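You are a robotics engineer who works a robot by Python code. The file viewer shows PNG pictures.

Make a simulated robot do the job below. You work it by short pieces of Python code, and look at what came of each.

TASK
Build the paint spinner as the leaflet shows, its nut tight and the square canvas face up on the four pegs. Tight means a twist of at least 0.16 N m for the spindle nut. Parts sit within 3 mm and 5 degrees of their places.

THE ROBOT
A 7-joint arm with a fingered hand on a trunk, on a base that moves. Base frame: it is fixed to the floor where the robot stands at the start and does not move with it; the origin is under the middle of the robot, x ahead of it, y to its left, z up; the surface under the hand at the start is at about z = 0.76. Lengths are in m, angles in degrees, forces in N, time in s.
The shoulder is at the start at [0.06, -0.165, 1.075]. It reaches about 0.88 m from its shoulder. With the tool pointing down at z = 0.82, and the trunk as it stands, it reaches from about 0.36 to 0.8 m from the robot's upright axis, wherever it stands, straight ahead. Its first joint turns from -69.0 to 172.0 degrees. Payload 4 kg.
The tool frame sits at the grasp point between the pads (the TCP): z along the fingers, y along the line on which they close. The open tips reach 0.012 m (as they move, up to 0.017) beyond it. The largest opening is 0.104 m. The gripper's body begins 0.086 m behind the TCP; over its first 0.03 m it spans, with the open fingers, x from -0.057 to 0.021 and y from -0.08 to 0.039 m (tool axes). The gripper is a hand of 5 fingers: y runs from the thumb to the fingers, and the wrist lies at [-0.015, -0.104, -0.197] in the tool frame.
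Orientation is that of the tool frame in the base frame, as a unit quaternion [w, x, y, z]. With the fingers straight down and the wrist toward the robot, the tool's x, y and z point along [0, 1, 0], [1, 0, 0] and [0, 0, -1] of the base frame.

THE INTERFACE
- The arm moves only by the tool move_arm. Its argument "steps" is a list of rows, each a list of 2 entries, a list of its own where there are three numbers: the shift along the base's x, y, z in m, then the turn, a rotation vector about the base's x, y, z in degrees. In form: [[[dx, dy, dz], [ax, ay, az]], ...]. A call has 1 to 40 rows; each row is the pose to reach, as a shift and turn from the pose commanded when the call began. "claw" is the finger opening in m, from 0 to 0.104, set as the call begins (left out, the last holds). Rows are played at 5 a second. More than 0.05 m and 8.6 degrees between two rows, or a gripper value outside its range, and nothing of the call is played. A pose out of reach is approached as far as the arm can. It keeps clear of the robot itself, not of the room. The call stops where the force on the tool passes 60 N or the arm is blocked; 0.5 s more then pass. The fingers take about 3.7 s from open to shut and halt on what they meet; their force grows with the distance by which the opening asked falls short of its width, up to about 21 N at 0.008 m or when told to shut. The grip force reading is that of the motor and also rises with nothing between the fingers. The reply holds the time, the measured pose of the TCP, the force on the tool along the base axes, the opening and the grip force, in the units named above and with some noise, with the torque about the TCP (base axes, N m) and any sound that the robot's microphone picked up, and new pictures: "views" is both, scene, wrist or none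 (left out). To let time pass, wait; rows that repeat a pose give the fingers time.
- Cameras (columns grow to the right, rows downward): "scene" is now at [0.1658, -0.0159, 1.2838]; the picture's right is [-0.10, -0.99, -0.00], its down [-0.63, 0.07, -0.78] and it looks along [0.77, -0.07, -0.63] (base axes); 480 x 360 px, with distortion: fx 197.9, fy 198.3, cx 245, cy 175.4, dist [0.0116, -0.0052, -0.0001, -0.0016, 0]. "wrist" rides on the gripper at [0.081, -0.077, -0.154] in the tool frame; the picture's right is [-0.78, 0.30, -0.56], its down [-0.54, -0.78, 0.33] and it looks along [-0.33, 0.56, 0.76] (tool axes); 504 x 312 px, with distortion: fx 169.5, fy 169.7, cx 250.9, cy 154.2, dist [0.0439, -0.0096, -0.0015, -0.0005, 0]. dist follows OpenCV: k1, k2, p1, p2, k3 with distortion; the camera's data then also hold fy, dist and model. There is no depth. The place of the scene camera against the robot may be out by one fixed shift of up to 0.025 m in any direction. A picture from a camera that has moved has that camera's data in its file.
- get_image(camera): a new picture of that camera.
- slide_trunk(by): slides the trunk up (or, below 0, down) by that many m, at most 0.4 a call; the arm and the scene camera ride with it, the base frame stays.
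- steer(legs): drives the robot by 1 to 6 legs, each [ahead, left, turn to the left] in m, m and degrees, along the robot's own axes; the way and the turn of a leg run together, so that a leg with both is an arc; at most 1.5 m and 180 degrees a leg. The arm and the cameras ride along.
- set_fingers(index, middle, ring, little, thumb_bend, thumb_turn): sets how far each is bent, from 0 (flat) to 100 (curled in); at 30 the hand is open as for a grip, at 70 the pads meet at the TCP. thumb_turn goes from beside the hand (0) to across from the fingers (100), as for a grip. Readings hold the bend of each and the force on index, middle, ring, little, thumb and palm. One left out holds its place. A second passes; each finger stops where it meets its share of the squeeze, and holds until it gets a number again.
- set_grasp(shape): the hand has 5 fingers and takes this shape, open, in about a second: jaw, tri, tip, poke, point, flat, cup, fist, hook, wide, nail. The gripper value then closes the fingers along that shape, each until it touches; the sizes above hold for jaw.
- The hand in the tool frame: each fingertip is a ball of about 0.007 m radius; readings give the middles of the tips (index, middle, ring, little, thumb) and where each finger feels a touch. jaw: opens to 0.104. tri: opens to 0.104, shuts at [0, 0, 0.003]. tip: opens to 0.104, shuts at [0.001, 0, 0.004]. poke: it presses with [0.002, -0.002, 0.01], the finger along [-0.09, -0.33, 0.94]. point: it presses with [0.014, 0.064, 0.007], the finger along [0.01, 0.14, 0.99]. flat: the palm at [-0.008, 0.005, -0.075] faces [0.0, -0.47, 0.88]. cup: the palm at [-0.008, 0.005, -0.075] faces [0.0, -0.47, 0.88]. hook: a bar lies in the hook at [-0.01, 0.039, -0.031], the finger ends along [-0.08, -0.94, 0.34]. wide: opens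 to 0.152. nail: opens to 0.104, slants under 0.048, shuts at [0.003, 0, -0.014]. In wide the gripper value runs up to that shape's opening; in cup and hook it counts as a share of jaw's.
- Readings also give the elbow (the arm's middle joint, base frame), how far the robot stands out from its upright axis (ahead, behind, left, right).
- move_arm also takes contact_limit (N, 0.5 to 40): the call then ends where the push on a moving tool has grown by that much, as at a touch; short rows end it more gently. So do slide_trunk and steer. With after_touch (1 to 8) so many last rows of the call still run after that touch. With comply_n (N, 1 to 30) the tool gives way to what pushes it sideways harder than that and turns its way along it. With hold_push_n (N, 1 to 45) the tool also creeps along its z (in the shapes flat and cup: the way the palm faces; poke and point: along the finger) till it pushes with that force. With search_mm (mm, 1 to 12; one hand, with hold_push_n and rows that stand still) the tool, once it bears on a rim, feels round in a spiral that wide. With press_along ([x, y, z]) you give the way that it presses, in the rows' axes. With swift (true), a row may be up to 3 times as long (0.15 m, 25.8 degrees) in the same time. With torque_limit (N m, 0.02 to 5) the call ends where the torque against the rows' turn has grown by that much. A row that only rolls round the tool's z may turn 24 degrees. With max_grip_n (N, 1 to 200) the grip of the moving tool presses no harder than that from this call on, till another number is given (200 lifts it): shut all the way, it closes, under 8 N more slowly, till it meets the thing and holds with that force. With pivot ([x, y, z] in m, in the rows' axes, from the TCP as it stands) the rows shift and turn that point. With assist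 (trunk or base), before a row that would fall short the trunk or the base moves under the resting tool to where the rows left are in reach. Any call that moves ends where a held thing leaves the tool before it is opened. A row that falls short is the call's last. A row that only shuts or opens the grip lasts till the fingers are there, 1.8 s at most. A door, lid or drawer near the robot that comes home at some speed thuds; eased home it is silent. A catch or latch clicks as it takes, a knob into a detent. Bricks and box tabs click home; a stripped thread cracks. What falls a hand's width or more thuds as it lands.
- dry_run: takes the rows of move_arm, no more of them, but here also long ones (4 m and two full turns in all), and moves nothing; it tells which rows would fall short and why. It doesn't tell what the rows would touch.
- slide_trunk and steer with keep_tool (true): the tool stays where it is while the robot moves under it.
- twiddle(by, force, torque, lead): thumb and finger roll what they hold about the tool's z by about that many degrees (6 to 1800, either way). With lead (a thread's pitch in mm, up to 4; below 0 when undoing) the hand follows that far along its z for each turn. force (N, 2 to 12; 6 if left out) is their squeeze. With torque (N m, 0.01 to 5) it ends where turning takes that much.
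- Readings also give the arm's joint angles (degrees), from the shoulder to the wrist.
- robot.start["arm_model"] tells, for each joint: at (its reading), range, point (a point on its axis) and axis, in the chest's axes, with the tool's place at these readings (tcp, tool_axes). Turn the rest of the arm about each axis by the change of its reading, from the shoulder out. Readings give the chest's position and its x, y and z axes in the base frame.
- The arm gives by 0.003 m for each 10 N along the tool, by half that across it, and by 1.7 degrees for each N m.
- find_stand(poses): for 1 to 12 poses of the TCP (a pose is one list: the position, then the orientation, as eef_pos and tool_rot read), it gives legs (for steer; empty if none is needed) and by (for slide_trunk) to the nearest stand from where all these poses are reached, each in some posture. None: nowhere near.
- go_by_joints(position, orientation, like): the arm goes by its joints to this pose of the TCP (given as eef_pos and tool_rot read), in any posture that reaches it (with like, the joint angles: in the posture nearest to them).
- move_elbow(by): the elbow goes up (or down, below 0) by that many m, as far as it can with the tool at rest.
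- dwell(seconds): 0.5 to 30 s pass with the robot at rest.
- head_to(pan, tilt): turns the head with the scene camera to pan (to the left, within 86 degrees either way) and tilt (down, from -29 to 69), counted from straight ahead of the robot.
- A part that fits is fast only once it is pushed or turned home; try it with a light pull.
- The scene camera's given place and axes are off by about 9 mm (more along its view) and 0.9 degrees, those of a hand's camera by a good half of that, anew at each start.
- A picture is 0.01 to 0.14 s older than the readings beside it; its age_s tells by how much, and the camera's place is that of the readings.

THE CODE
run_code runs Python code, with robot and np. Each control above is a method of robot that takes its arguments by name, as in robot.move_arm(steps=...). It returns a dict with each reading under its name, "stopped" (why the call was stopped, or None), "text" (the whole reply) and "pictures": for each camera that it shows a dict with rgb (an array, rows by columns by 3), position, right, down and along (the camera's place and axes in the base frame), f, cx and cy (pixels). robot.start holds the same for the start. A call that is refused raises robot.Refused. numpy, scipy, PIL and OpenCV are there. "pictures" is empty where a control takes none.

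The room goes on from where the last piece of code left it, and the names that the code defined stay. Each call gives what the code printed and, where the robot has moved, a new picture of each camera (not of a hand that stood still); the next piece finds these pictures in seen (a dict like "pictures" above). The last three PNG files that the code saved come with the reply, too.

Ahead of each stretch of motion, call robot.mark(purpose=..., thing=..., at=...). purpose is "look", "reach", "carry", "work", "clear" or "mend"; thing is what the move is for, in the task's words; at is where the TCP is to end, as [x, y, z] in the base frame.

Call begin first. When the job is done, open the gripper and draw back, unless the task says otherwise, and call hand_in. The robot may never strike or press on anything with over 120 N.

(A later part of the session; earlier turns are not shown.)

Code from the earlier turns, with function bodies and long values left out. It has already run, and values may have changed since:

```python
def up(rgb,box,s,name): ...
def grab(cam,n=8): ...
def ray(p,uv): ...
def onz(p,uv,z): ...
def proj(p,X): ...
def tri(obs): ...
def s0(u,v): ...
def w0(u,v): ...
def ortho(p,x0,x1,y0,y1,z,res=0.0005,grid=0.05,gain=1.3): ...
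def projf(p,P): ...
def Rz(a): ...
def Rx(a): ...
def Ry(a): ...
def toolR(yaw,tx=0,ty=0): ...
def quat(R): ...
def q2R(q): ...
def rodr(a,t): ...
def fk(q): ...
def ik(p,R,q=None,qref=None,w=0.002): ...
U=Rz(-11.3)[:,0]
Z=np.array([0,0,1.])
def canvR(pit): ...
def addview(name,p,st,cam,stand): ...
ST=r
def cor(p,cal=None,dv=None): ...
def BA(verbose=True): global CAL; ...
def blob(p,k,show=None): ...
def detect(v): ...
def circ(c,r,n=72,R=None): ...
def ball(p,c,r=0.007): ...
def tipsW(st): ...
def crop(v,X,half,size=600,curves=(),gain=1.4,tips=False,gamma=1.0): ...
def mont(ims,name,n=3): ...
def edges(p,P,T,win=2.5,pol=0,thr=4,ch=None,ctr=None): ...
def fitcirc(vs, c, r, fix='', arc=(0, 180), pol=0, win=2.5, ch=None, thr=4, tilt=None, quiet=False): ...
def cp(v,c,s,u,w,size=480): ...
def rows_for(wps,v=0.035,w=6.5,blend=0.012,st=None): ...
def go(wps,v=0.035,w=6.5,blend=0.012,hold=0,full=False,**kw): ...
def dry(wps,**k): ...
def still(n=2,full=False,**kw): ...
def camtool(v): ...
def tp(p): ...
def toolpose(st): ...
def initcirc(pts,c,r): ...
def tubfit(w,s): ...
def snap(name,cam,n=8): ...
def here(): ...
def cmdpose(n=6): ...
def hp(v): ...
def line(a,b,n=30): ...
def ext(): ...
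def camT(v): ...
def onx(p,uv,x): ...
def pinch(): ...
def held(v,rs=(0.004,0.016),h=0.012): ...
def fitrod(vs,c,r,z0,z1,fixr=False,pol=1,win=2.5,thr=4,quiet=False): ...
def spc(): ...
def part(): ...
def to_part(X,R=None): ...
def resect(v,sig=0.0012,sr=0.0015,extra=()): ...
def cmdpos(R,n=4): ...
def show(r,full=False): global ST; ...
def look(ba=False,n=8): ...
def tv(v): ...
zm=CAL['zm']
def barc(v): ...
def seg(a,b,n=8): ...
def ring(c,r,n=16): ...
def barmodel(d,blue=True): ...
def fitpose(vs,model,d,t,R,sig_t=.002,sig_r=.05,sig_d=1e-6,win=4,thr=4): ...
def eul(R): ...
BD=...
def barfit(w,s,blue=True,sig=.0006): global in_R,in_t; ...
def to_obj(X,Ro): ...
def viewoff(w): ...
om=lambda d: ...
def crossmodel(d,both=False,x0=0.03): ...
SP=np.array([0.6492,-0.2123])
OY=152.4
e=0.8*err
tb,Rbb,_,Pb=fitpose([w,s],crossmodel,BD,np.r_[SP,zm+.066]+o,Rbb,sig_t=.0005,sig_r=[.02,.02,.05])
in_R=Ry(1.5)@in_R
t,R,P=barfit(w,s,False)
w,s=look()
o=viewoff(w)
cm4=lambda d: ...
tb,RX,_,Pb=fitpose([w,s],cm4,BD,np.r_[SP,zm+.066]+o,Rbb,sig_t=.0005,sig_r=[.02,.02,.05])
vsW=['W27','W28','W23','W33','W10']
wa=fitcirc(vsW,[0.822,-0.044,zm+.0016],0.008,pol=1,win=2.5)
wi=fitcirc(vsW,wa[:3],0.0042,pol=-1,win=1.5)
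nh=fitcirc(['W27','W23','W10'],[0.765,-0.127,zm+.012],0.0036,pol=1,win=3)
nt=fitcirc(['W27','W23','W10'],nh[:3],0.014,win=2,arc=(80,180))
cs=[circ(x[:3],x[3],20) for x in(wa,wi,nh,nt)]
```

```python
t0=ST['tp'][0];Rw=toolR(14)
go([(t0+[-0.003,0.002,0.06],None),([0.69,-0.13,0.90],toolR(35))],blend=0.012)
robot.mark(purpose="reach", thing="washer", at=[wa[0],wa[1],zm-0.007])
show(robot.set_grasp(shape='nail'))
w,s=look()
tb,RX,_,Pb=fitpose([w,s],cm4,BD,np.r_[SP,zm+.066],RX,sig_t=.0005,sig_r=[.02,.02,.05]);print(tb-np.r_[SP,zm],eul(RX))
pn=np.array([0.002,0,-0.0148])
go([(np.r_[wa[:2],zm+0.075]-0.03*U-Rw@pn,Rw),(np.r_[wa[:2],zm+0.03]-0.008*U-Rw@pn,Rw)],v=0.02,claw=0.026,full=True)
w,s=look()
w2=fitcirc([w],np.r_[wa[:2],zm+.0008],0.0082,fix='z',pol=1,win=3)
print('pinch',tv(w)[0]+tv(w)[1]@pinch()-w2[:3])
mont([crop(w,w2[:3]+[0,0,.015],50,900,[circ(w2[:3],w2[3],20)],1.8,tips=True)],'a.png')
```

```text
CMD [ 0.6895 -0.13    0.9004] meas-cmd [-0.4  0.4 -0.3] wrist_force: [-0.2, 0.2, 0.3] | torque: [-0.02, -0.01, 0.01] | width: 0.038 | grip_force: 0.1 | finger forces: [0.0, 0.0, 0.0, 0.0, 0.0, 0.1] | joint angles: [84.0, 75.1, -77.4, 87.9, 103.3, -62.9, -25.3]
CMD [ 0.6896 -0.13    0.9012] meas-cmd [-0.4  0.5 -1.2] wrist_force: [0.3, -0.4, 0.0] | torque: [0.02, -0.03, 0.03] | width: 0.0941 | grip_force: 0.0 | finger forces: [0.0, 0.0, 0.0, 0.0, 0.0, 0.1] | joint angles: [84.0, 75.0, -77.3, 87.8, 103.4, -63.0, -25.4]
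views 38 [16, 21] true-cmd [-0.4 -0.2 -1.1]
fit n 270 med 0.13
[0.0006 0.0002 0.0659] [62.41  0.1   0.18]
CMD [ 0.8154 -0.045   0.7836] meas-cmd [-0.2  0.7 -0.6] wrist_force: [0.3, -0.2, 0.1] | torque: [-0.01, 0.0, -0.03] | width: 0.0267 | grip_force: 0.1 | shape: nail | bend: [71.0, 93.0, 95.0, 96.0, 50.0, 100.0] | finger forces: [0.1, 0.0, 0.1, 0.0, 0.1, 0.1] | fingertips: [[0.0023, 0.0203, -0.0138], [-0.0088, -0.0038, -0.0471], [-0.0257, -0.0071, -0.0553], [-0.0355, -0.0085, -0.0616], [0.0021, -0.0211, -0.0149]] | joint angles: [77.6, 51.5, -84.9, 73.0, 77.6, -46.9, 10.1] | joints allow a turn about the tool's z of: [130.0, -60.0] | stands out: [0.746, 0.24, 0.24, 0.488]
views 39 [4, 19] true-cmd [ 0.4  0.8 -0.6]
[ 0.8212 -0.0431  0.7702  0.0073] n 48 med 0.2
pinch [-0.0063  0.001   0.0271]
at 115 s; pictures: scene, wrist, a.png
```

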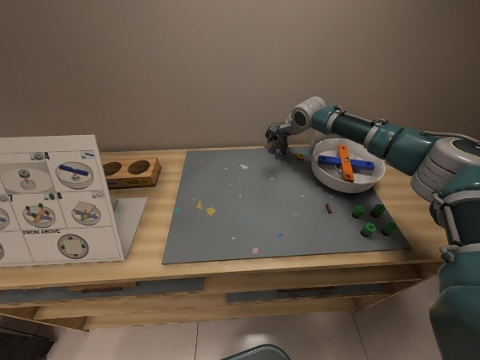

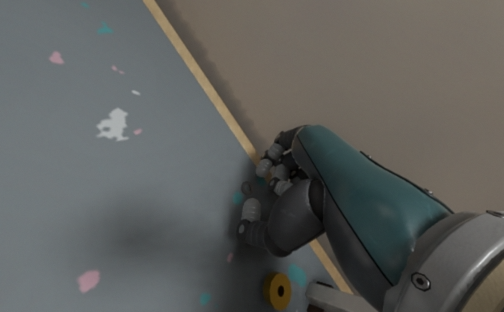

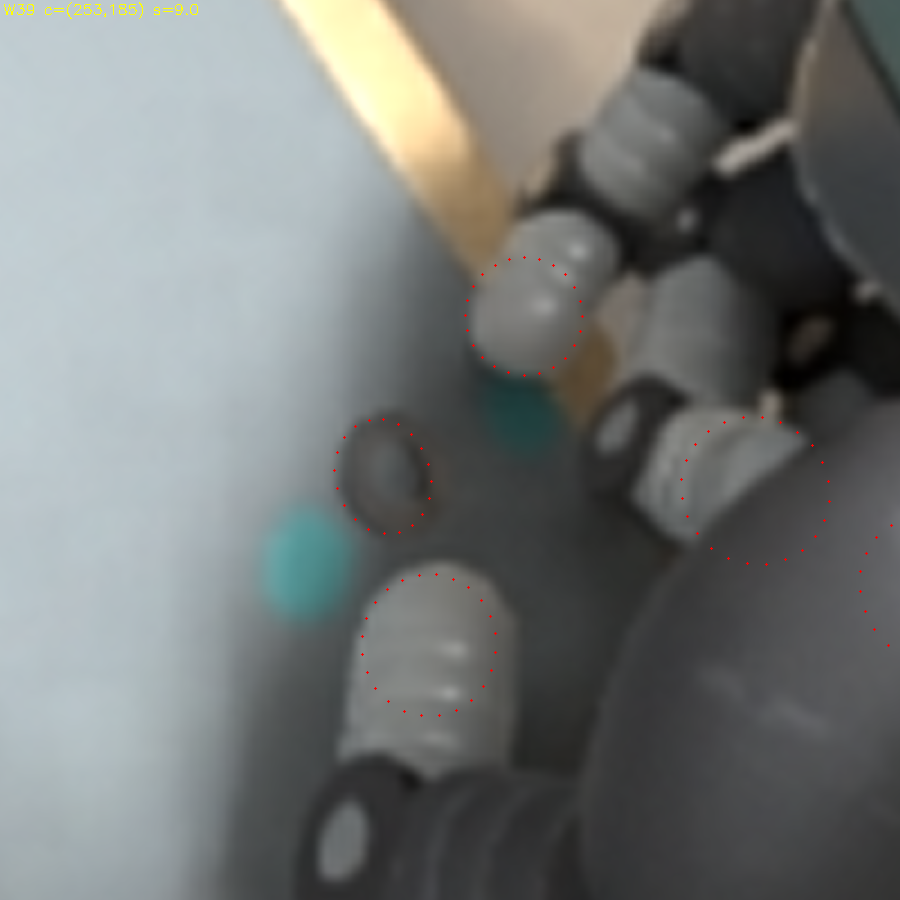

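```python
wa=fitcirc(['W27','W28','W33','W10','W34'],np.r_[wa[:2],zm+.0008],0.0082,fix='z',pol=1,win=1.5)
pn=pinch();e=np.array([0.0002,0.0005,0])
c=np.r_[wa[:2],zm]-e
go([(c+[0,0,0.016]-Rw@pn,Rw),(c+[0,0,0.004]-Rw@pn,Rw)],v=0.003,blend=0.002,contact_limit=2.5,full=True)
w,s=look();print('pinch',tv(w)[0]+tv(w)[1]@pinch()-np.r_[wa[:2],zm])
cs=[circ(wa[:3],.008,20)]
mont([crop(w,wa[:3]+[0,0,.004],35,900,cs,3,tips=True)],'a.png')
```

```text
[ 0.8225 -0.0447  0.7702  0.0085] n 360 med 0.16
CMD [ 0.8233 -0.0472  0.7611] meas-cmd [-0.2  1.4  0.6] wrist_force: [-0.9, -0.1, 1.3] | torque: [-0.01, -0.02, 0.01] | width: 0.0261 | grip_force: 0.1 | shape: nail | bend: [71.0, 93.0, 95.0, 96.0, 50.0, 100.0] | finger forces: [1.3, 0.0, 0.0, 0.0, 0.1, 0.0] | fingertips: [[0.0023, 0.0203, -0.0138], [-0.0088, -0.0038, -0.0471], [-0.0257, -0.0071, -0.0553], [-0.0355, -0.0085, -0.0616], [0.0021, -0.0211, -0.0149]] | touch: [[0.0058, 0.0154, -0.0081], -, -, -, -] | joint angles: [75.4, 49.7, -84.6, 69.5, 77.6, -44.2, 8.4] | joints allow a turn about the tool's z of: [120.0, -50.0] | stands out: [0.753, 0.24, 0.24, 0.481] | stopped in row 11: the force on the tool changed by as much as was asked; the commanded pose now lies on the row's line, as far along as the tool got
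views 40 [3, 18] true-cmd [-0.3  1.2  0.6]
pinch [-0.0005  0.0008  0.0067]
at 118 s; pictures: scene, wrist, a.png
```

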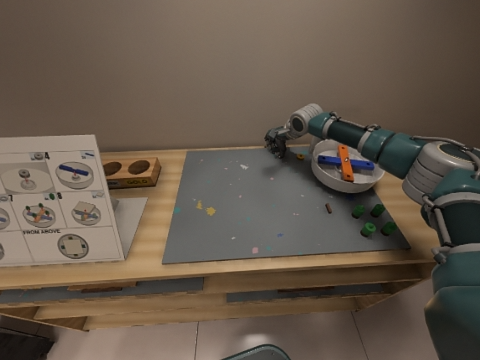

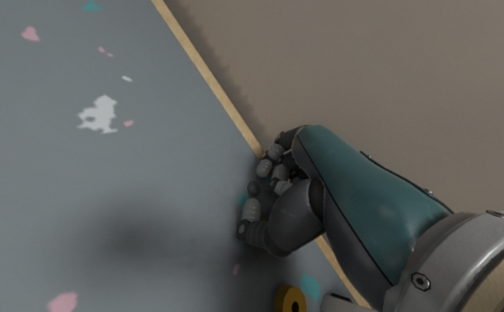

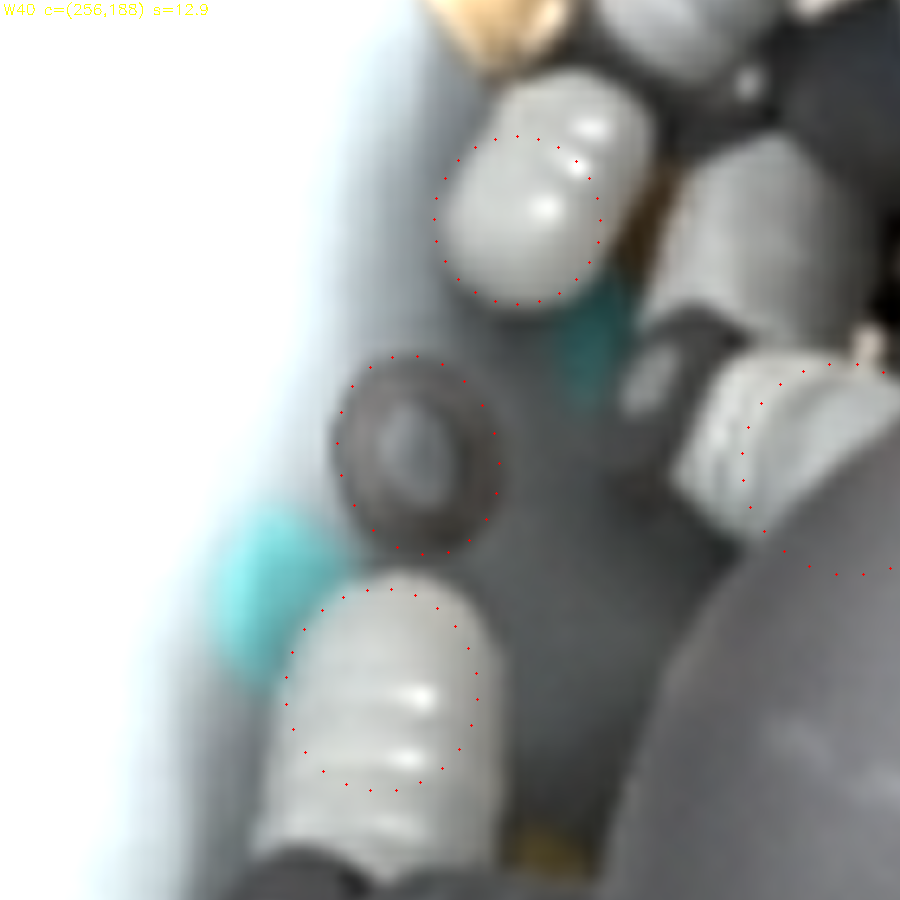

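```python
robot.mark(purpose="work", thing="washer", at=ST['tp'][0].tolist())
ax=(-1.0*Rw[:,0]).tolist()
show(robot.move_arm(steps=[[[0,0,0],ax]]*4,hold_push_n=3),True)
```

```text
CMD [ 0.8232 -0.047   0.7605] meas-cmd [0.4 1.1 1.3] wrist_force: [-1.4, 2.1, 3.7] | mean force: [-0.21, 1.23, 3.21] | torque: [0.01, -0.03, 0.05] | width: 0.0261 | grip_force: 0.0 | shape: nail | bend: [71.0, 93.0, 95.0, 96.0, 50.0, 100.0] | finger forces: [2.9, 0.1, 0.0, 0.0, 0.5, 0.1] | fingertips: [[0.0023, 0.0203, -0.0138], [-0.0088, -0.0038, -0.0471], [-0.0257, -0.0071, -0.0553], [-0.0355, -0.0085, -0.0616], [0.0021, -0.0211, -0.0149]] | touch: [[0.0056, 0.0157, -0.0077], -, -, -, [0.0011, -0.0209, -0.0072]] | joint angles: [74.8, 50.3, -84.3, 70.2, 77.5, -42.9, 8.4] | joints allow a turn about the tool's z of: [120.0, -50.0] | stands out: [0.753, 0.24, 0.24, 0.483]
at 119 s; pictures: scene, wrist
```

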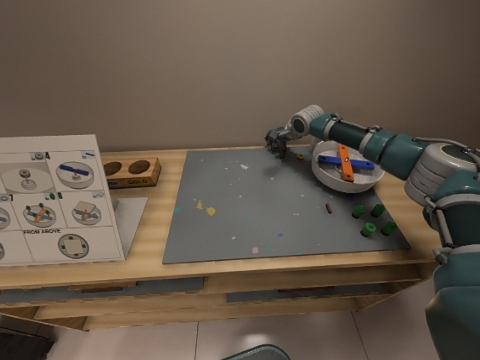

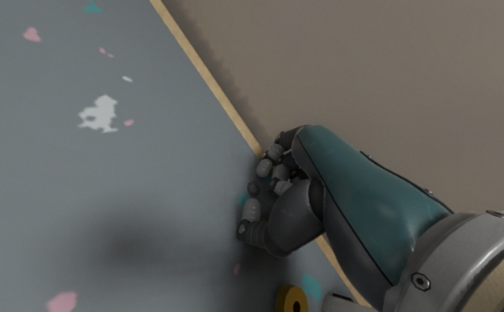

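```python
show(robot.move_arm(steps=[[[0,0,0],[0,0,0]]]*3,claw=0.0,max_grip_n=5,hold_push_n=3),True)
w,s=look();print('pinch',tv(w)[0]+tv(w)[1]@pinch()-np.r_[wa[:2],zm])
mont([crop(w,wa[:3]+[0,0,.004],30,900,cs,3,tips=True)],'a.png')
```

```text
CMD [ 0.8234 -0.0473  0.7613] meas-cmd [-0.5 -0.4  0.4] wrist_force: [-0.2, -2.4, 2.9] | mean force: [0.0, -0.86, 3.33] | torque: [0.04, 0.0, -0.01] | width: 0.0092 | grip_force: 5.3 | shape: nail | bend: [74.0, 98.0, 100.0, 100.0, 50.0, 100.0] | finger forces: [8.1, 0.1, 0.0, 0.0, 6.5, 0.0] | fingertips: [[0.0044, 0.0108, -0.0132], [-0.0088, -0.0042, -0.0551], [-0.0242, -0.007, -0.0618], [-0.0368, -0.0073, -0.0684], [0.0035, -0.0144, -0.0142]] | touch: [[0.0052, 0.0072, -0.007], -, -, -, [0.0022, -0.0088, -0.0082]] | joint angles: [74.9, 50.4, -84.2, 70.2, 77.3, -43.2, 8.6] | joints allow a turn about the tool's z of: [120.0, -50.0] | stands out: [0.745, 0.24, 0.24, 0.484]
views 41 [3, 18] true-cmd [-0.9 -0.5  0.4]
pinch [-0.003   0.0002  0.006 ]
at 121 s; pictures: scene, wrist, a.png
```

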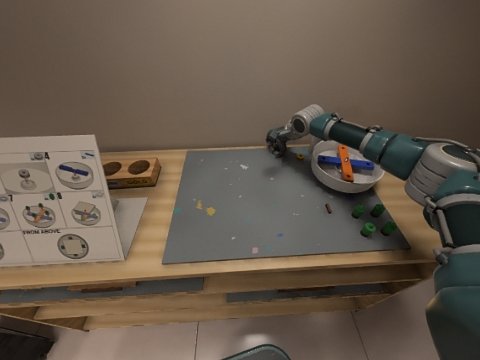

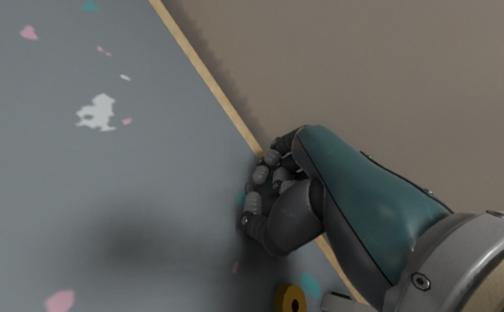

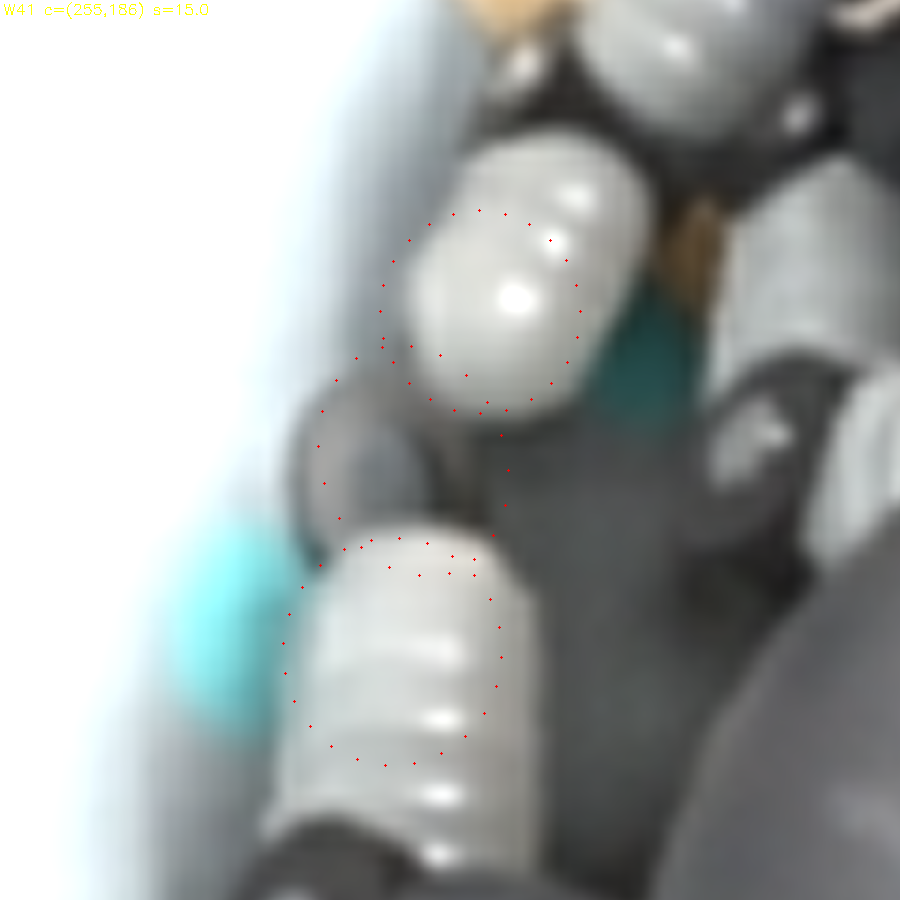

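```python
robot.mark(purpose="carry", thing="washer", at=[SP[0],SP[1],zm+0.066])
w2=fitcirc([w],wa[:3]+[-0.002,0.001,0],0.0083,fix='zr',pol=0,win=2,thr=1.5)
t0,Rc=tv(w);in_t=Rc.T@(w2[:3]-t0);in_R=Rc.T;print(in_t)
show(robot.move_arm(steps=[[[0,0,z],[0,0,0]] for z in(0.002,0.006,0.012,0.018,0.022)]),True)
w,s=look()
t0,Rc=tv(w);c=t0+Rc@in_t
mont([crop(w,c,30,700,[circ(c,.008,20)],3,tips=True),crop(w,c,30,700,[],3)],'a.png')
```

```text
[ 0.8192 -0.0441  0.7702  0.0083] n 51 med 0.23
[ 0.0044 -0.0021 -0.0085]
CMD [ 0.8234 -0.0474  0.7832] meas-cmd [-0.1  1.6  0.8] wrist_force: [-0.3, 0.6, 0.0] | torque: [-0.01, -0.02, -0.01] | width: 0.0094 | grip_force: 2.8 | shape: nail | bend: [74.0, 97.0, 99.0, 100.0, 50.0, 100.0] | finger forces: [3.1, 0.0, 0.0, 0.1, 3.3, 0.0] | fingertips: [[0.0035, 0.011, -0.0142], [-0.0087, -0.0034, -0.0544], [-0.0248, -0.0066, -0.0612], [-0.0354, -0.0068, -0.0675], [0.0035, -0.0144, -0.0142]] | touch: [[0.0037, 0.0057, -0.0071], -, -, -, [0.0015, -0.0086, -0.0084]] | joint angles: [76.6, 51.0, -83.4, 71.7, 77.4, -45.8, 9.0] | joints allow a turn about the tool's z of: [120.0, -60.0] | stands out: [0.745, 0.24, 0.24, 0.487]
views 42 [3, 19] true-cmd [-0.9  1.5  1.1]
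at 122 s; pictures: scene, wrist, a.png
```

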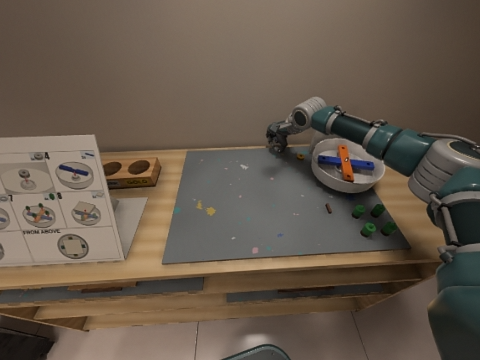

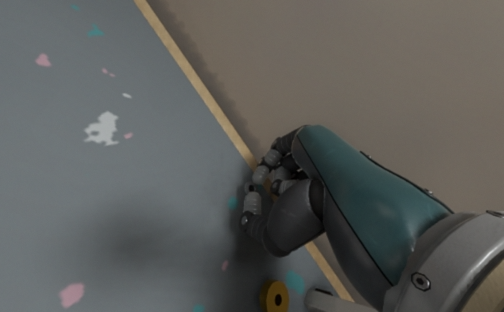

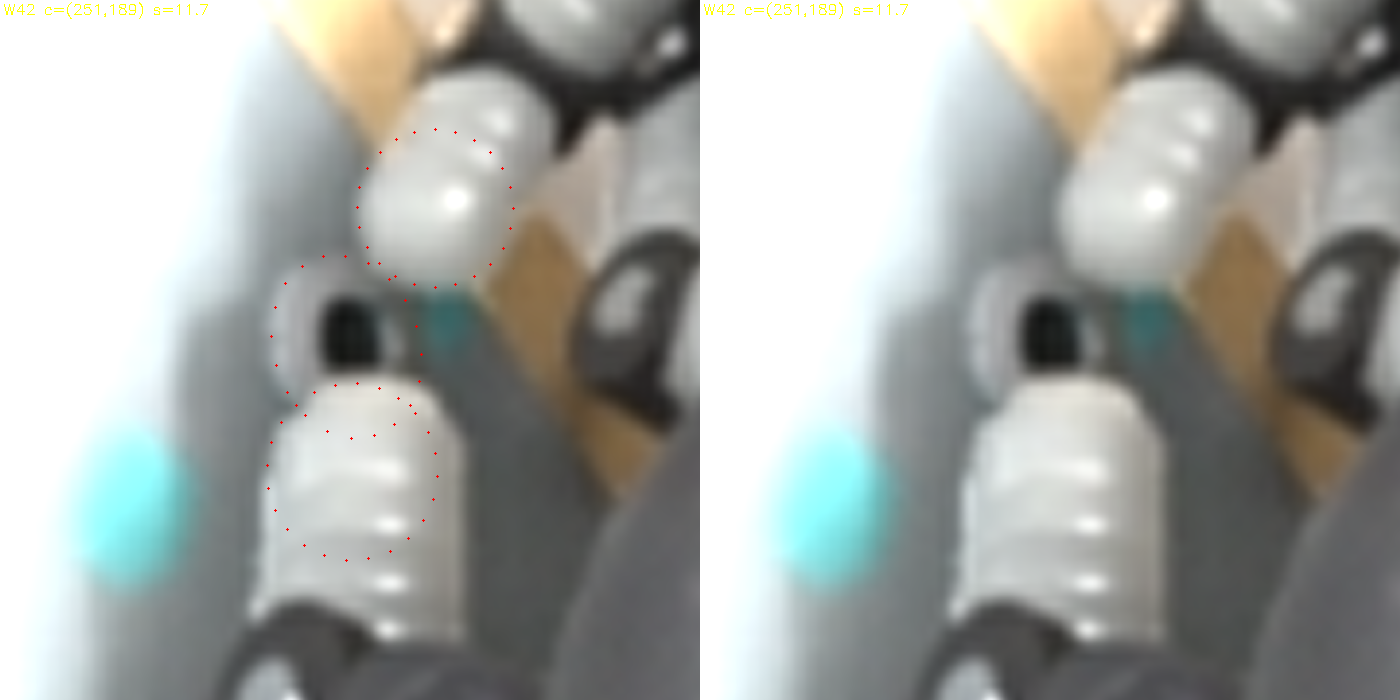

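```python
go([to_obj([0.805,-0.05,zm+0.10],Rz(3)),to_obj([SP[0]+.01,SP[1]+.01,zm+.108],Rz(26)),to_obj(np.r_[SP,zm+0.078+0.012],Rz(26))],v=0.02,blend=0.015)
w,s=look();o=viewoff(w)
tb,RX,_,Pb=fitpose([w],cm4,BD,np.r_[SP,zm+.066],RX,sig_t=[.002,.002,.0006],sig_r=[.003,.003,.05]);print(tb-np.r_[SP,zm],eul(RX))
t0,Rc=tv(w);c=t0+Rc@in_t;print('pred',c-np.r_[SP,zm])
def spc(): return [circ(np.r_[SP,zm+z],0.004,12) for z in(0.066,0.078)]
cs=[circ(c,.008,20),circ(c,.0042,12)]+spc()
mont([crop(w,c,25,700,cs,1.6),crop(w,c,25,700,[],1.6),crop(s,c,12,700,cs,1.6),crop(s,c,12,700,[],1.6)],'a.png',2)
```

```text
CMD [ 0.654  -0.2139  0.8512] meas-cmd [-0.4 -0.2  0.1] wrist_force: [-0.2, -0.2, 0.5] | torque: [0.0, -0.01, 0.0] | width: 0.0094 | grip_force: 2.9 | finger forces: [3.2, 0.1, 0.1, 0.0, 3.3, 0.0] | touch: [[0.0037, 0.0065, -0.0063], -, -, -, [0.0018, -0.0086, -0.0082]] | joint angles: [71.9, 81.3, -72.4, 79.4, 115.5, -61.9, -49.7]
views 43 [9, 21] true-cmd [-1.  -0.   0.1]
view offset [ 0.1 -0.3  0. ] 0.1051
fit n 144 med 0.18
[ 0.0003 -0.0001  0.066 ] [62.31  0.02  0.23]
pred [-0.0009  0.0002  0.0903]
at 126 s; pictures: scene, wrist, a.png
```

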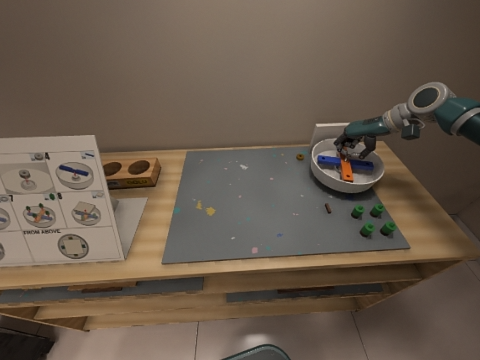

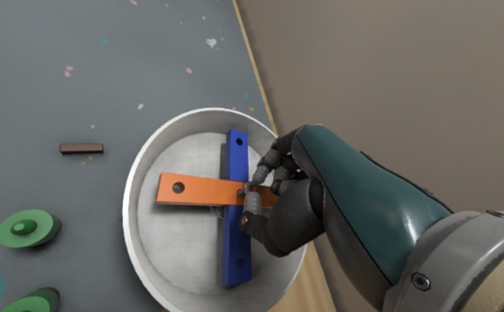

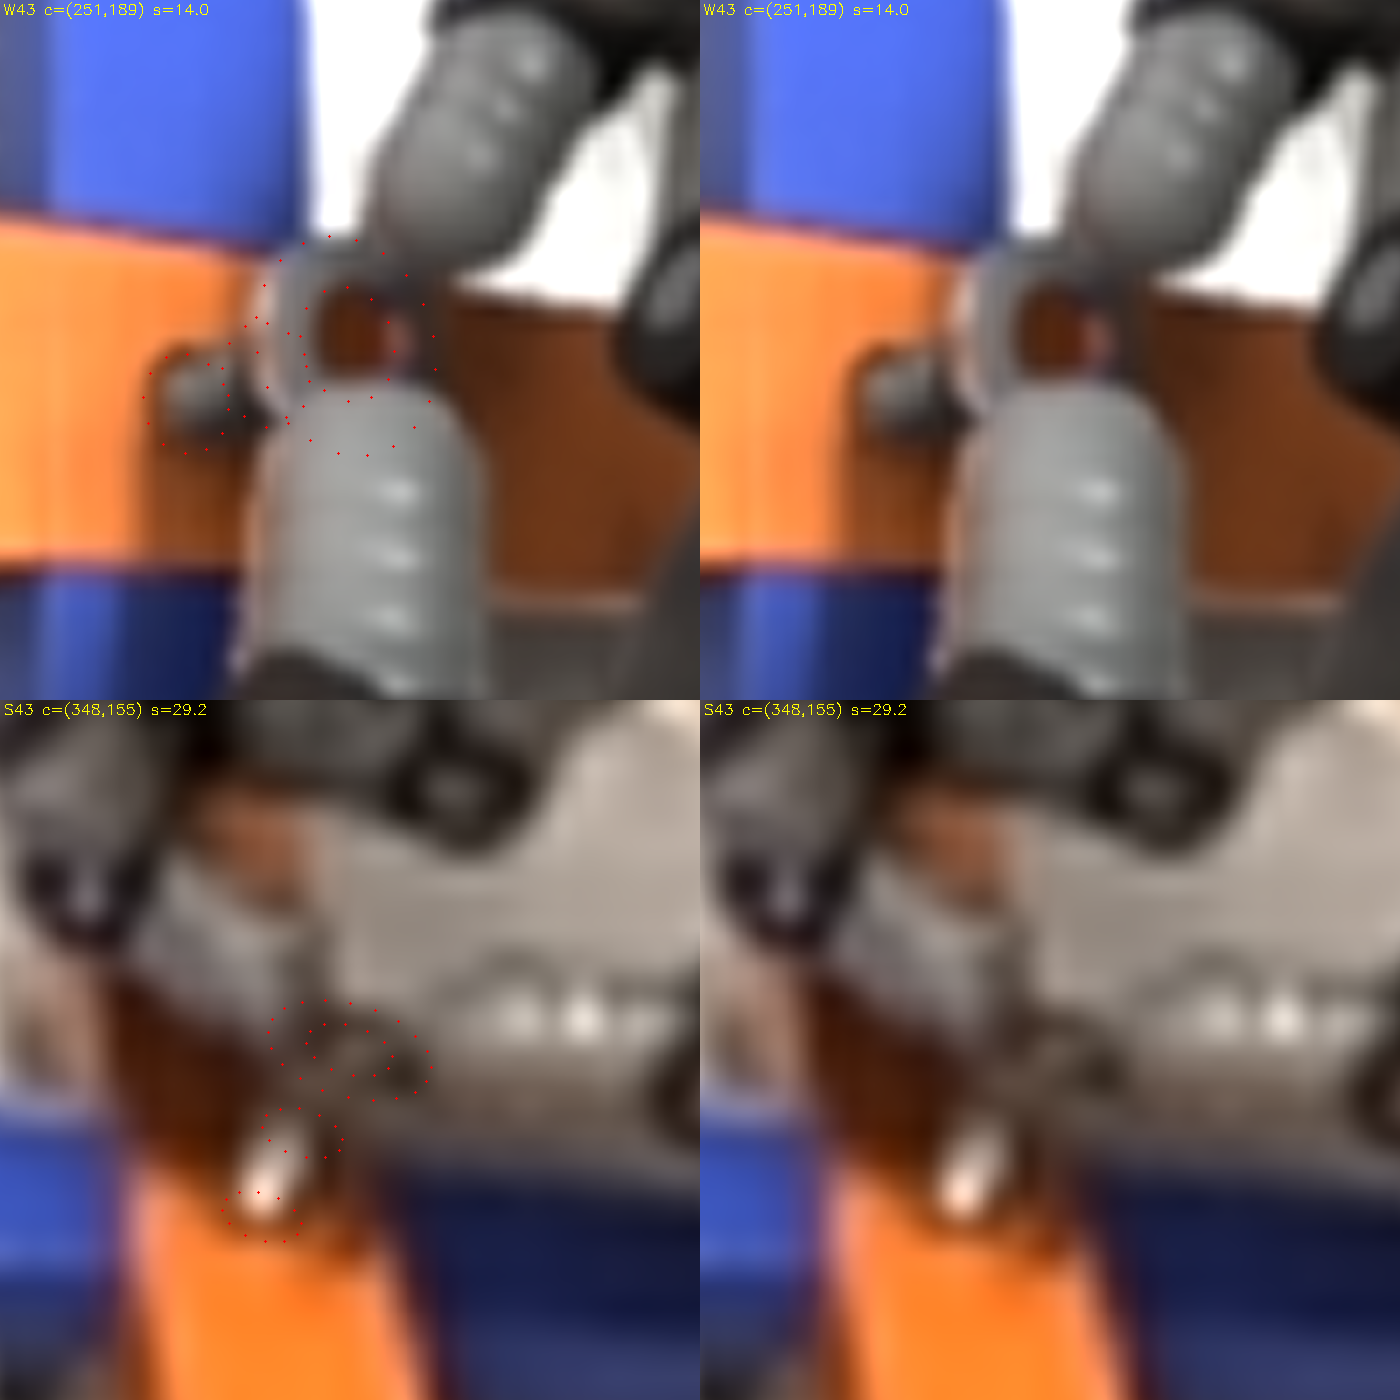

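```python
for v in('W35','W36','W37','W38'):
    tb,_,_,_=fitpose([v],cm4,BD,np.r_[SP,zm+.066],RX,sig_t=[.002,.002,.0006],sig_r=[.003,.003,.05])
    f=fitcirc([v],np.r_[tb[:2],zm+.078],0.003,fix='xy',win=1.2);print(f[2]-tb[2])
in_t=np.array([0.0035,-0.0016,-0.0077])
def crossoff(w):
    tb,R,_,Pb=fitpose([w],cm4,BD,np.r_[SP,zm+.066],RX,sig_t=[.002,.002,.0006],sig_r=[.003,.003,.05]);o=tb-np.r_[SP,zm+.066];print('cross off',np.round(o*1e3,1),eul(R));return o,R
o,_=crossoff(w)
err=tv(w)[0]-o-ST['tp'][0];print('true-cmd',err);e=0.8*err;e[2]=0
go([to_obj(np.r_[SP,zm+0.078+0.003]-e,Rz(26))],v=0.004)
w,s=look();o,_=crossoff(w)
t0,Rc=tv(w);c=t0+Rc@in_t;print('pred',c-o-np.r_[SP,zm])
cs=[circ(c,.008,20),circ(c,.0042,12)]+[x+o for x in spc()]
mont([crop(w,c,20,700,cs,1.6),crop(w,c,20,700,[],1.6)],'a.png',2)
mont([crop(v,np.r_[SP,zm+.072],14,480,spc(),1.3) for v in('W36','W38','W28')],'b.png')
```

```text
fit n 142 med 0.18
[ 0.6496 -0.212   0.8489  0.0031] n 65 med 0.16
0.01305549958155594
fit n 153 med 0.16
[ 0.65   -0.2124  0.8485  0.0028] n 72 med 0.08
0.012764530217957315
fit n 155 med 0.16
[ 0.6499 -0.2125  0.8486  0.0028] n 72 med 0.08
0.01318950012927722
fit n 130 med 0.1
[ 0.6498 -0.2121  0.8493  0.0033] n 64 med 0.28
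0.014089357370698163
fit n 146 med 0.18
cross off [ 0.3 -0.2 -0. ] [62.33 -0.02  0.27]
true-cmd [-0.0013  0.0001  0.0001]
CMD [ 0.6537 -0.214   0.8426] meas-cmd [-0.5 -0.2 -0.2] wrist_force: [-0.6, 0.6, 0.5] | torque: [-0.01, -0.02, 0.03] | width: 0.0094 | grip_force: 2.9 | finger forces: [3.1, 0.1, 0.0, 0.0, 3.3, 0.0] | touch: [[0.0034, 0.0058, -0.0074], -, -, -, [0.002, -0.0089, -0.0078]] | joint angles: [71.1, 81.1, -72.7, 79.4, 115.2, -61.1, -49.9]
views 44 [9, 21] true-cmd [-0.4  0.3  0.2]
fit n 141 med 0.17
cross off [ 0.5 -0.1 -0. ] [62.35 -0.02  0.28]
pred [0.0001 0.0002 0.0811]
at 128 s; pictures: scene, wrist, a.png, b.png
```

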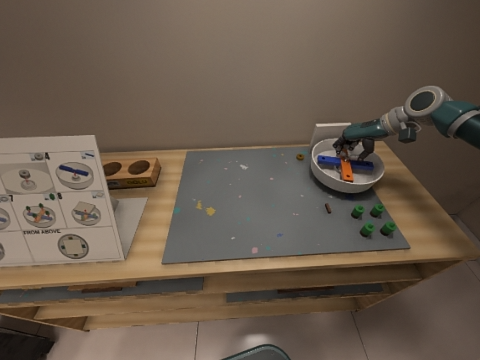

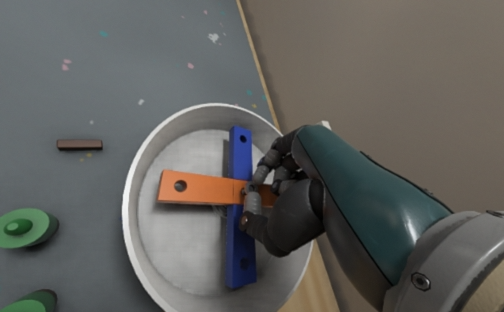

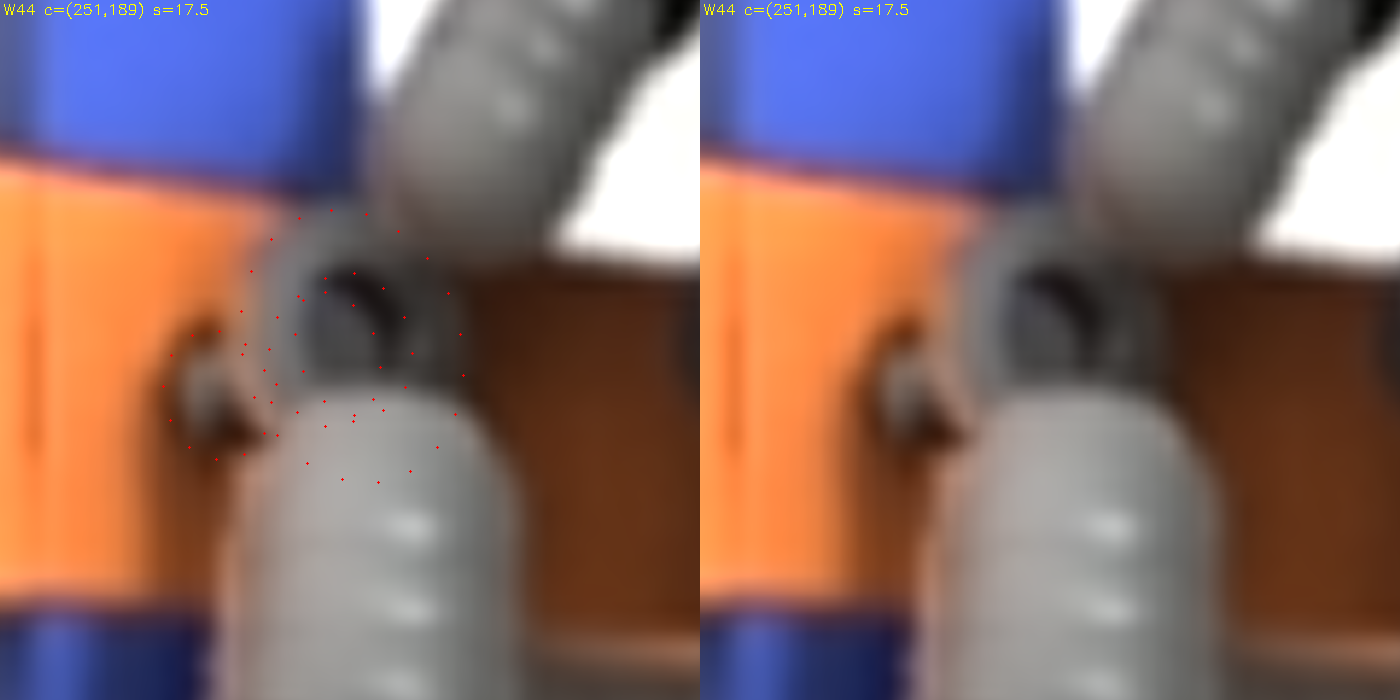

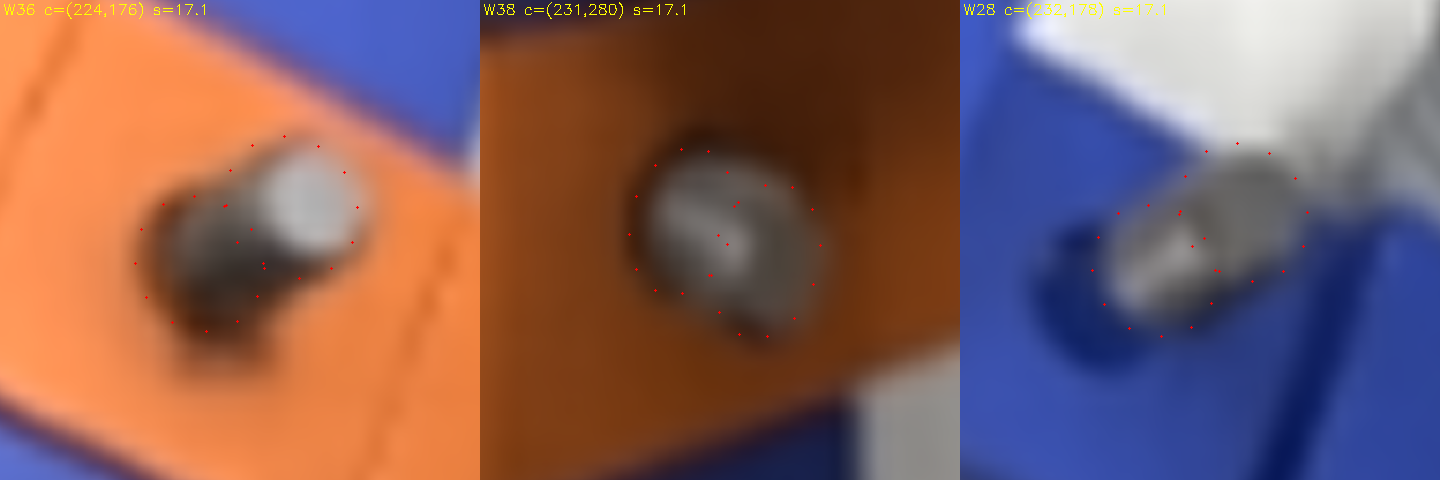

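```python
show(robot.move_arm(steps=[[[-0.0002,-0.0003,-z],[0,0,0]] for z in np.arange(0.001,0.0095,0.0012)],contact_limit=1.5))
w,s=look();o,_=crossoff(w)
t0,Rc=tv(w);c=t0+Rc@in_t;print('pred',c-o-np.r_[SP,zm])
cs=[circ(c,.008,20),circ(c,.0042,12)]+[x+o for x in spc()]
mont([crop(w,c,20,700,cs,1.6),crop(w,c,20,700,[],1.6)],'a.png',2)
```

```text
CMD [ 0.6535 -0.2143  0.8331] meas-cmd [ 0.6  0.5 -0.4] wrist_force: [-0.3, -0.6, -0.3] | torque: [0.03, -0.01, -0.03] | width: 0.0094 | grip_force: 3.0 | finger forces: [3.1, 0.1, 0.0, 0.1, 3.6, 0.0] | touch: [[0.0042, 0.0057, -0.0071], -, -, -, [0.0019, -0.0082, -0.0078]] | joint angles: [70.0, 80.9, -73.0, 79.2, 115.6, -59.9, -50.7]
views 45 [8, 21] true-cmd [-0.2  0.5  0. ]
fit n 136 med 0.16
cross off [ 0.5 -0.1 -0.2] [62.36 -0.    0.28]
pred [0.     0.0002 0.0717]
at 129 s; pictures: scene, wrist, a.png
```

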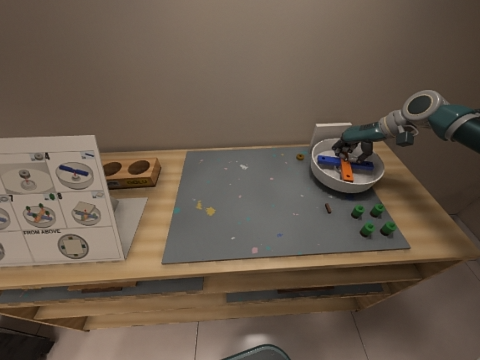

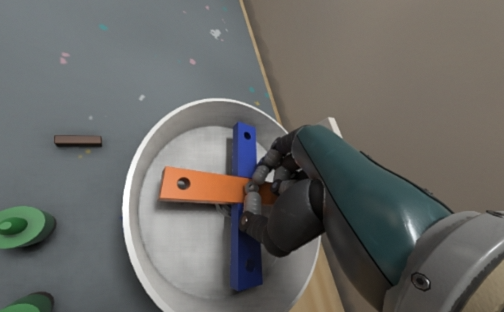

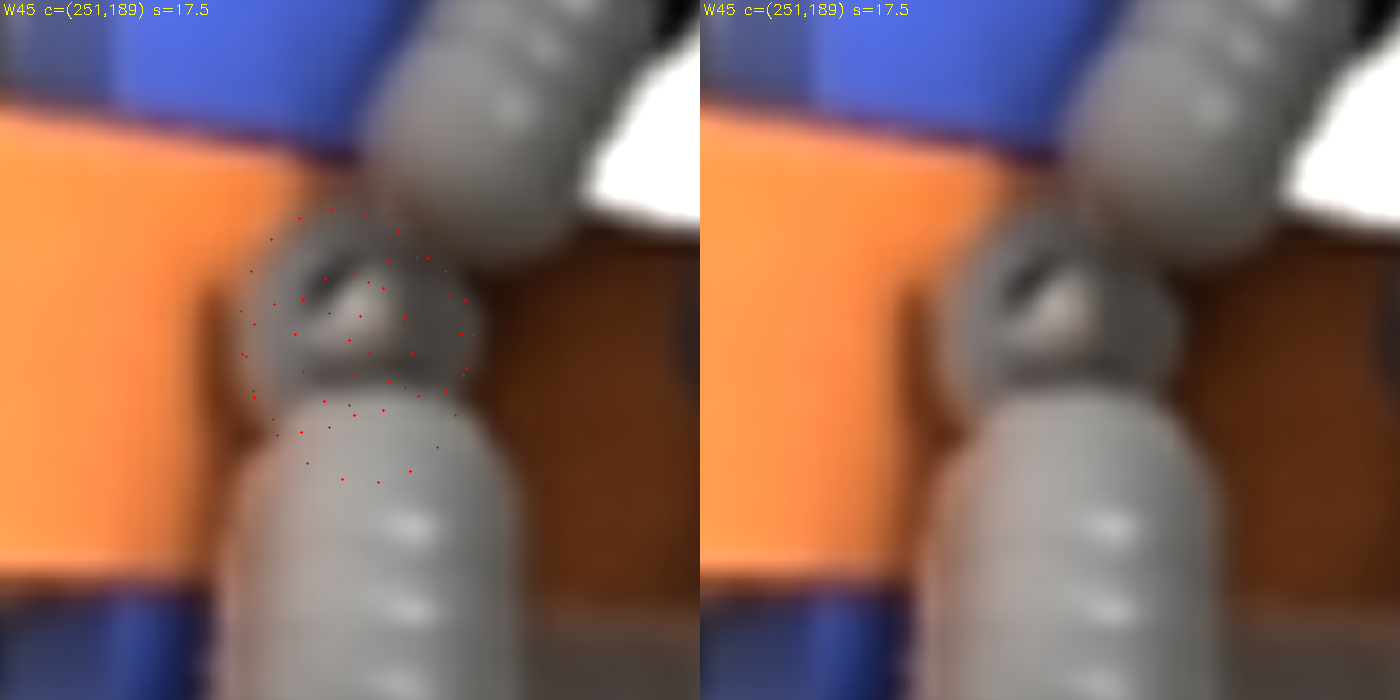

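```python
show(robot.move_arm(steps=[[[0,0,-z],[0,0,0]] for z in(0.0015,0.003,0.004)],contact_limit=1.5))
robot.mark(purpose="clear", thing="washer", at=(ST['tp'][0]+[0,0,0.05]).tolist())
still(1,claw=0.038)
w,s=look();o,_=crossoff(w)
c=np.r_[SP,zm+.0676]+o
vsN=['W39','W42','W27','W10']
nh=fitcirc(vsN,nh[:3],0.0036,pol=1,win=2);nt=fitcirc(vsN,nh[:3],0.014,win=2,arc=(80,180))
cs=[circ(x[:3],x[3],20) for x in(nh,nt)]+[circ(np.r_[nt[:2],zm],nt[3],20)]
mont([crop(w,c,20,480,[circ(c,.008,20)],1.6)]+[crop(v,nh[:3],h,480,cs,1.8) for v,h in(('W39',26),('W5',14),('W1',12),('W38',20),('S38',9))],'a.png')
```

```text
CMD [ 0.6536 -0.2143  0.8291] meas-cmd [-0.7  0.2  1. ] wrist_force: [-0.3, -1.5, 0.1] | torque: [-0.01, 0.01, -0.01] | width: 0.0095 | grip_force: 3.3 | finger forces: [3.4, 0.0, 0.1, 0.0, 3.3, 0.1] | touch: [[0.003, 0.0064, -0.0062], -, -, -, [0.0021, -0.009, -0.0081]] | joint angles: [69.6, 81.0, -73.1, 79.2, 115.8, -59.3, -51.0]
CMD [ 0.653  -0.2139  0.8291] meas-cmd [0.2 0.  1.2] wrist_force: [-0.2, -0.6, -0.3] | mean force: [0.15, -0.13, 0.05] | torque: [0.02, -0.02, -0.04] | width: 0.036 | grip_force: 0.0 | finger forces: [0.1, 0.0, 0.0, 0.0, 0.0, 0.0] | joint angles: [69.6, 80.9, -73.1, 79.1, 115.8, -59.4, -51.0]
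views 46 [7, 21] true-cmd [0.2 0.1 0.5]
fit n 133 med 0.18
cross off [ 0.5 -0.2  0. ] [62.4  -0.01  0.27]
[ 0.7611 -0.1239  0.7843  0.0039] n 281 med 0.15
[ 0.7612 -0.1239  0.7843  0.0134] n 136 med 0.11
at 132 s; pictures: scene, wrist, a.png
```

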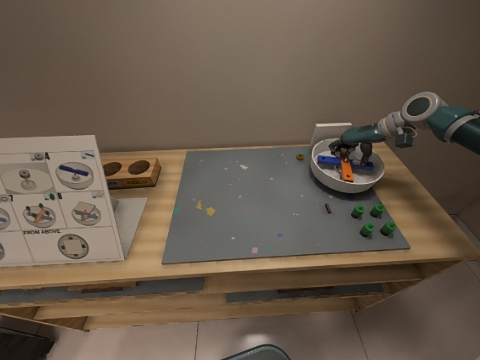

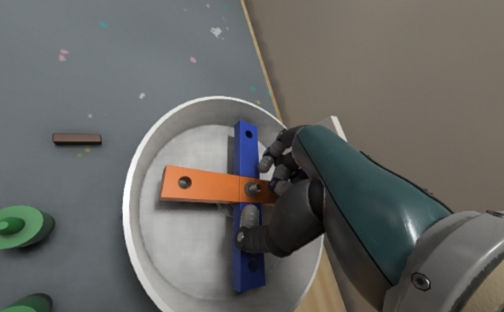

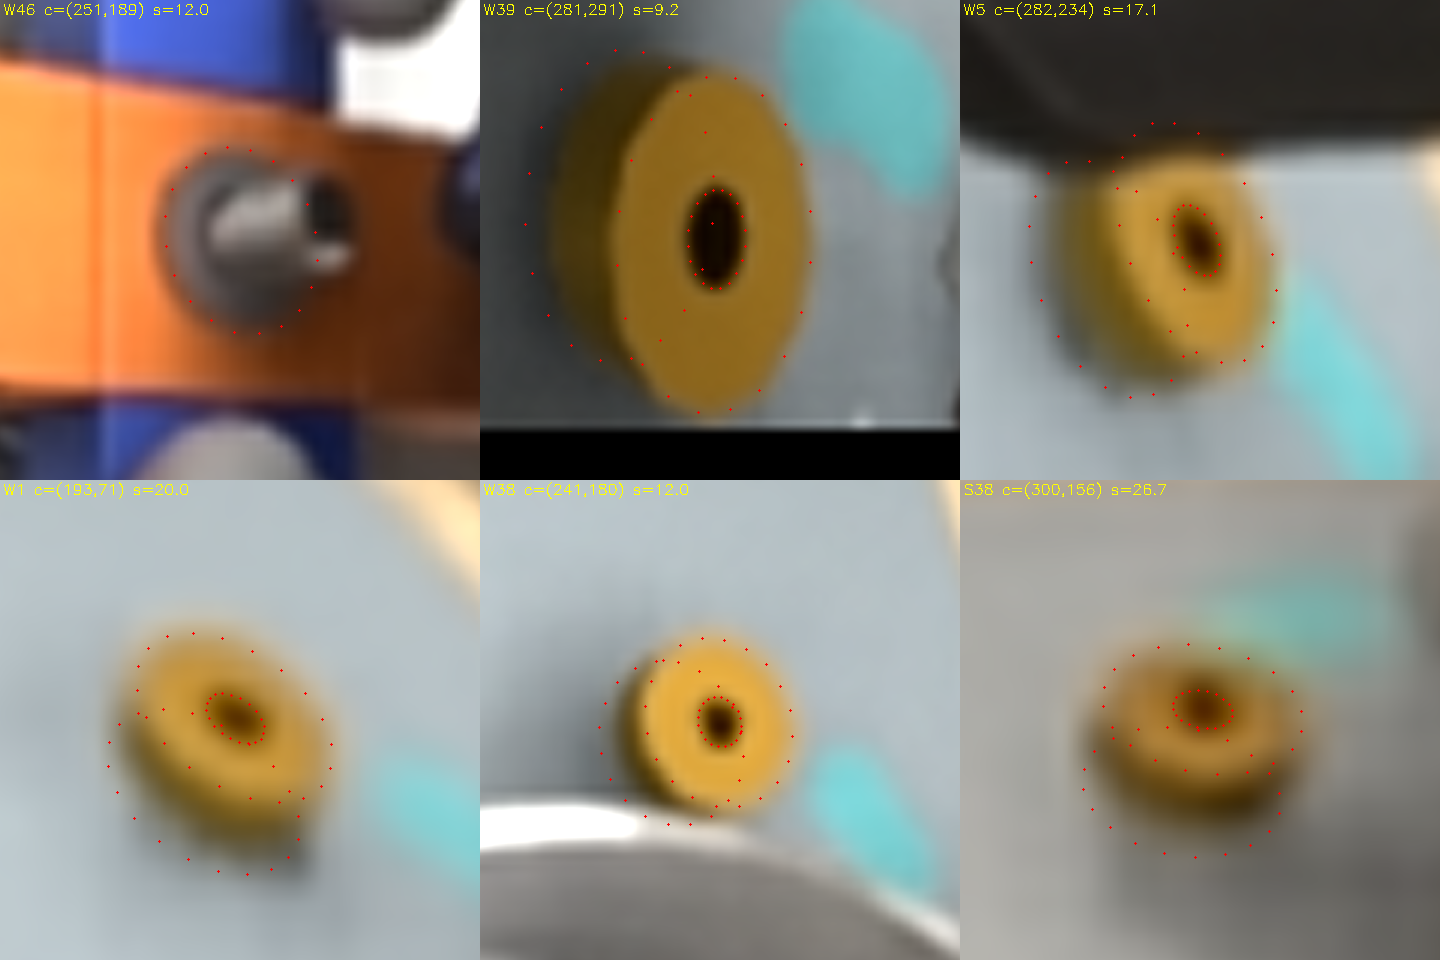

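```python
def canvmodel(d):
    a,b,th=d  # canvas frame: z = face normal, x = up (as it stands), origin on the face's middle
    S=[seg([b,-a,0],[b,a,0],12),seg([b,-a,-th],[b,a,-th],12),seg([b,a,0],[b,a,-th],3),seg([b,-a,0],[b,-a,-th],3)]
    return np.vstack([s[0] for s in S]),np.vstack([s[1] for s in S])
Rcv=np.stack([Z,np.cross(-U,Z),-U],1)
tc,Rcv,CD,P=fitpose(['W27','W28','W1','S28','L2'],canvmodel,[.06,.06,.012],np.array([0.768,-0.23,zm+0.06]),Rcv,sig_t=[.004,.004,.004],sig_r=[.0005,.0005,.05],sig_d=[.003,1e-5,.003],win=5)
print(tc,Rcv,CD,np.degrees(np.arctan2(-Rcv[1,2],-Rcv[0,2])))
def boxc(t,R,d):
    a,b,th=d;C=[[b,-a],[b,a],[-b,a],[-b,-a]]
    return [line(t+R@np.r_[C[i],z],t+R@np.r_[C[(i+1)%4],z],20) for i in range(4) for z in(0,-th)]
mont([crop(v,tc+[0,0,.02],h,480,boxc(tc,Rcv,CD),1.3) for v,h in(('W27',60),('W1',40),('S28',30),('W5',45),('W39',60),('W38',50))],'a.png')
```

```text
fit n 157 med 0.08
[ 0.7642 -0.229   0.8288] [[-0.      0.2114 -0.9774]
 [ 0.      0.9774  0.2114]
 [ 1.     -0.     -0.    ]] [0.0597 0.06   0.0167] -12.202954318874712
at 132 s; pictures: a.png
```

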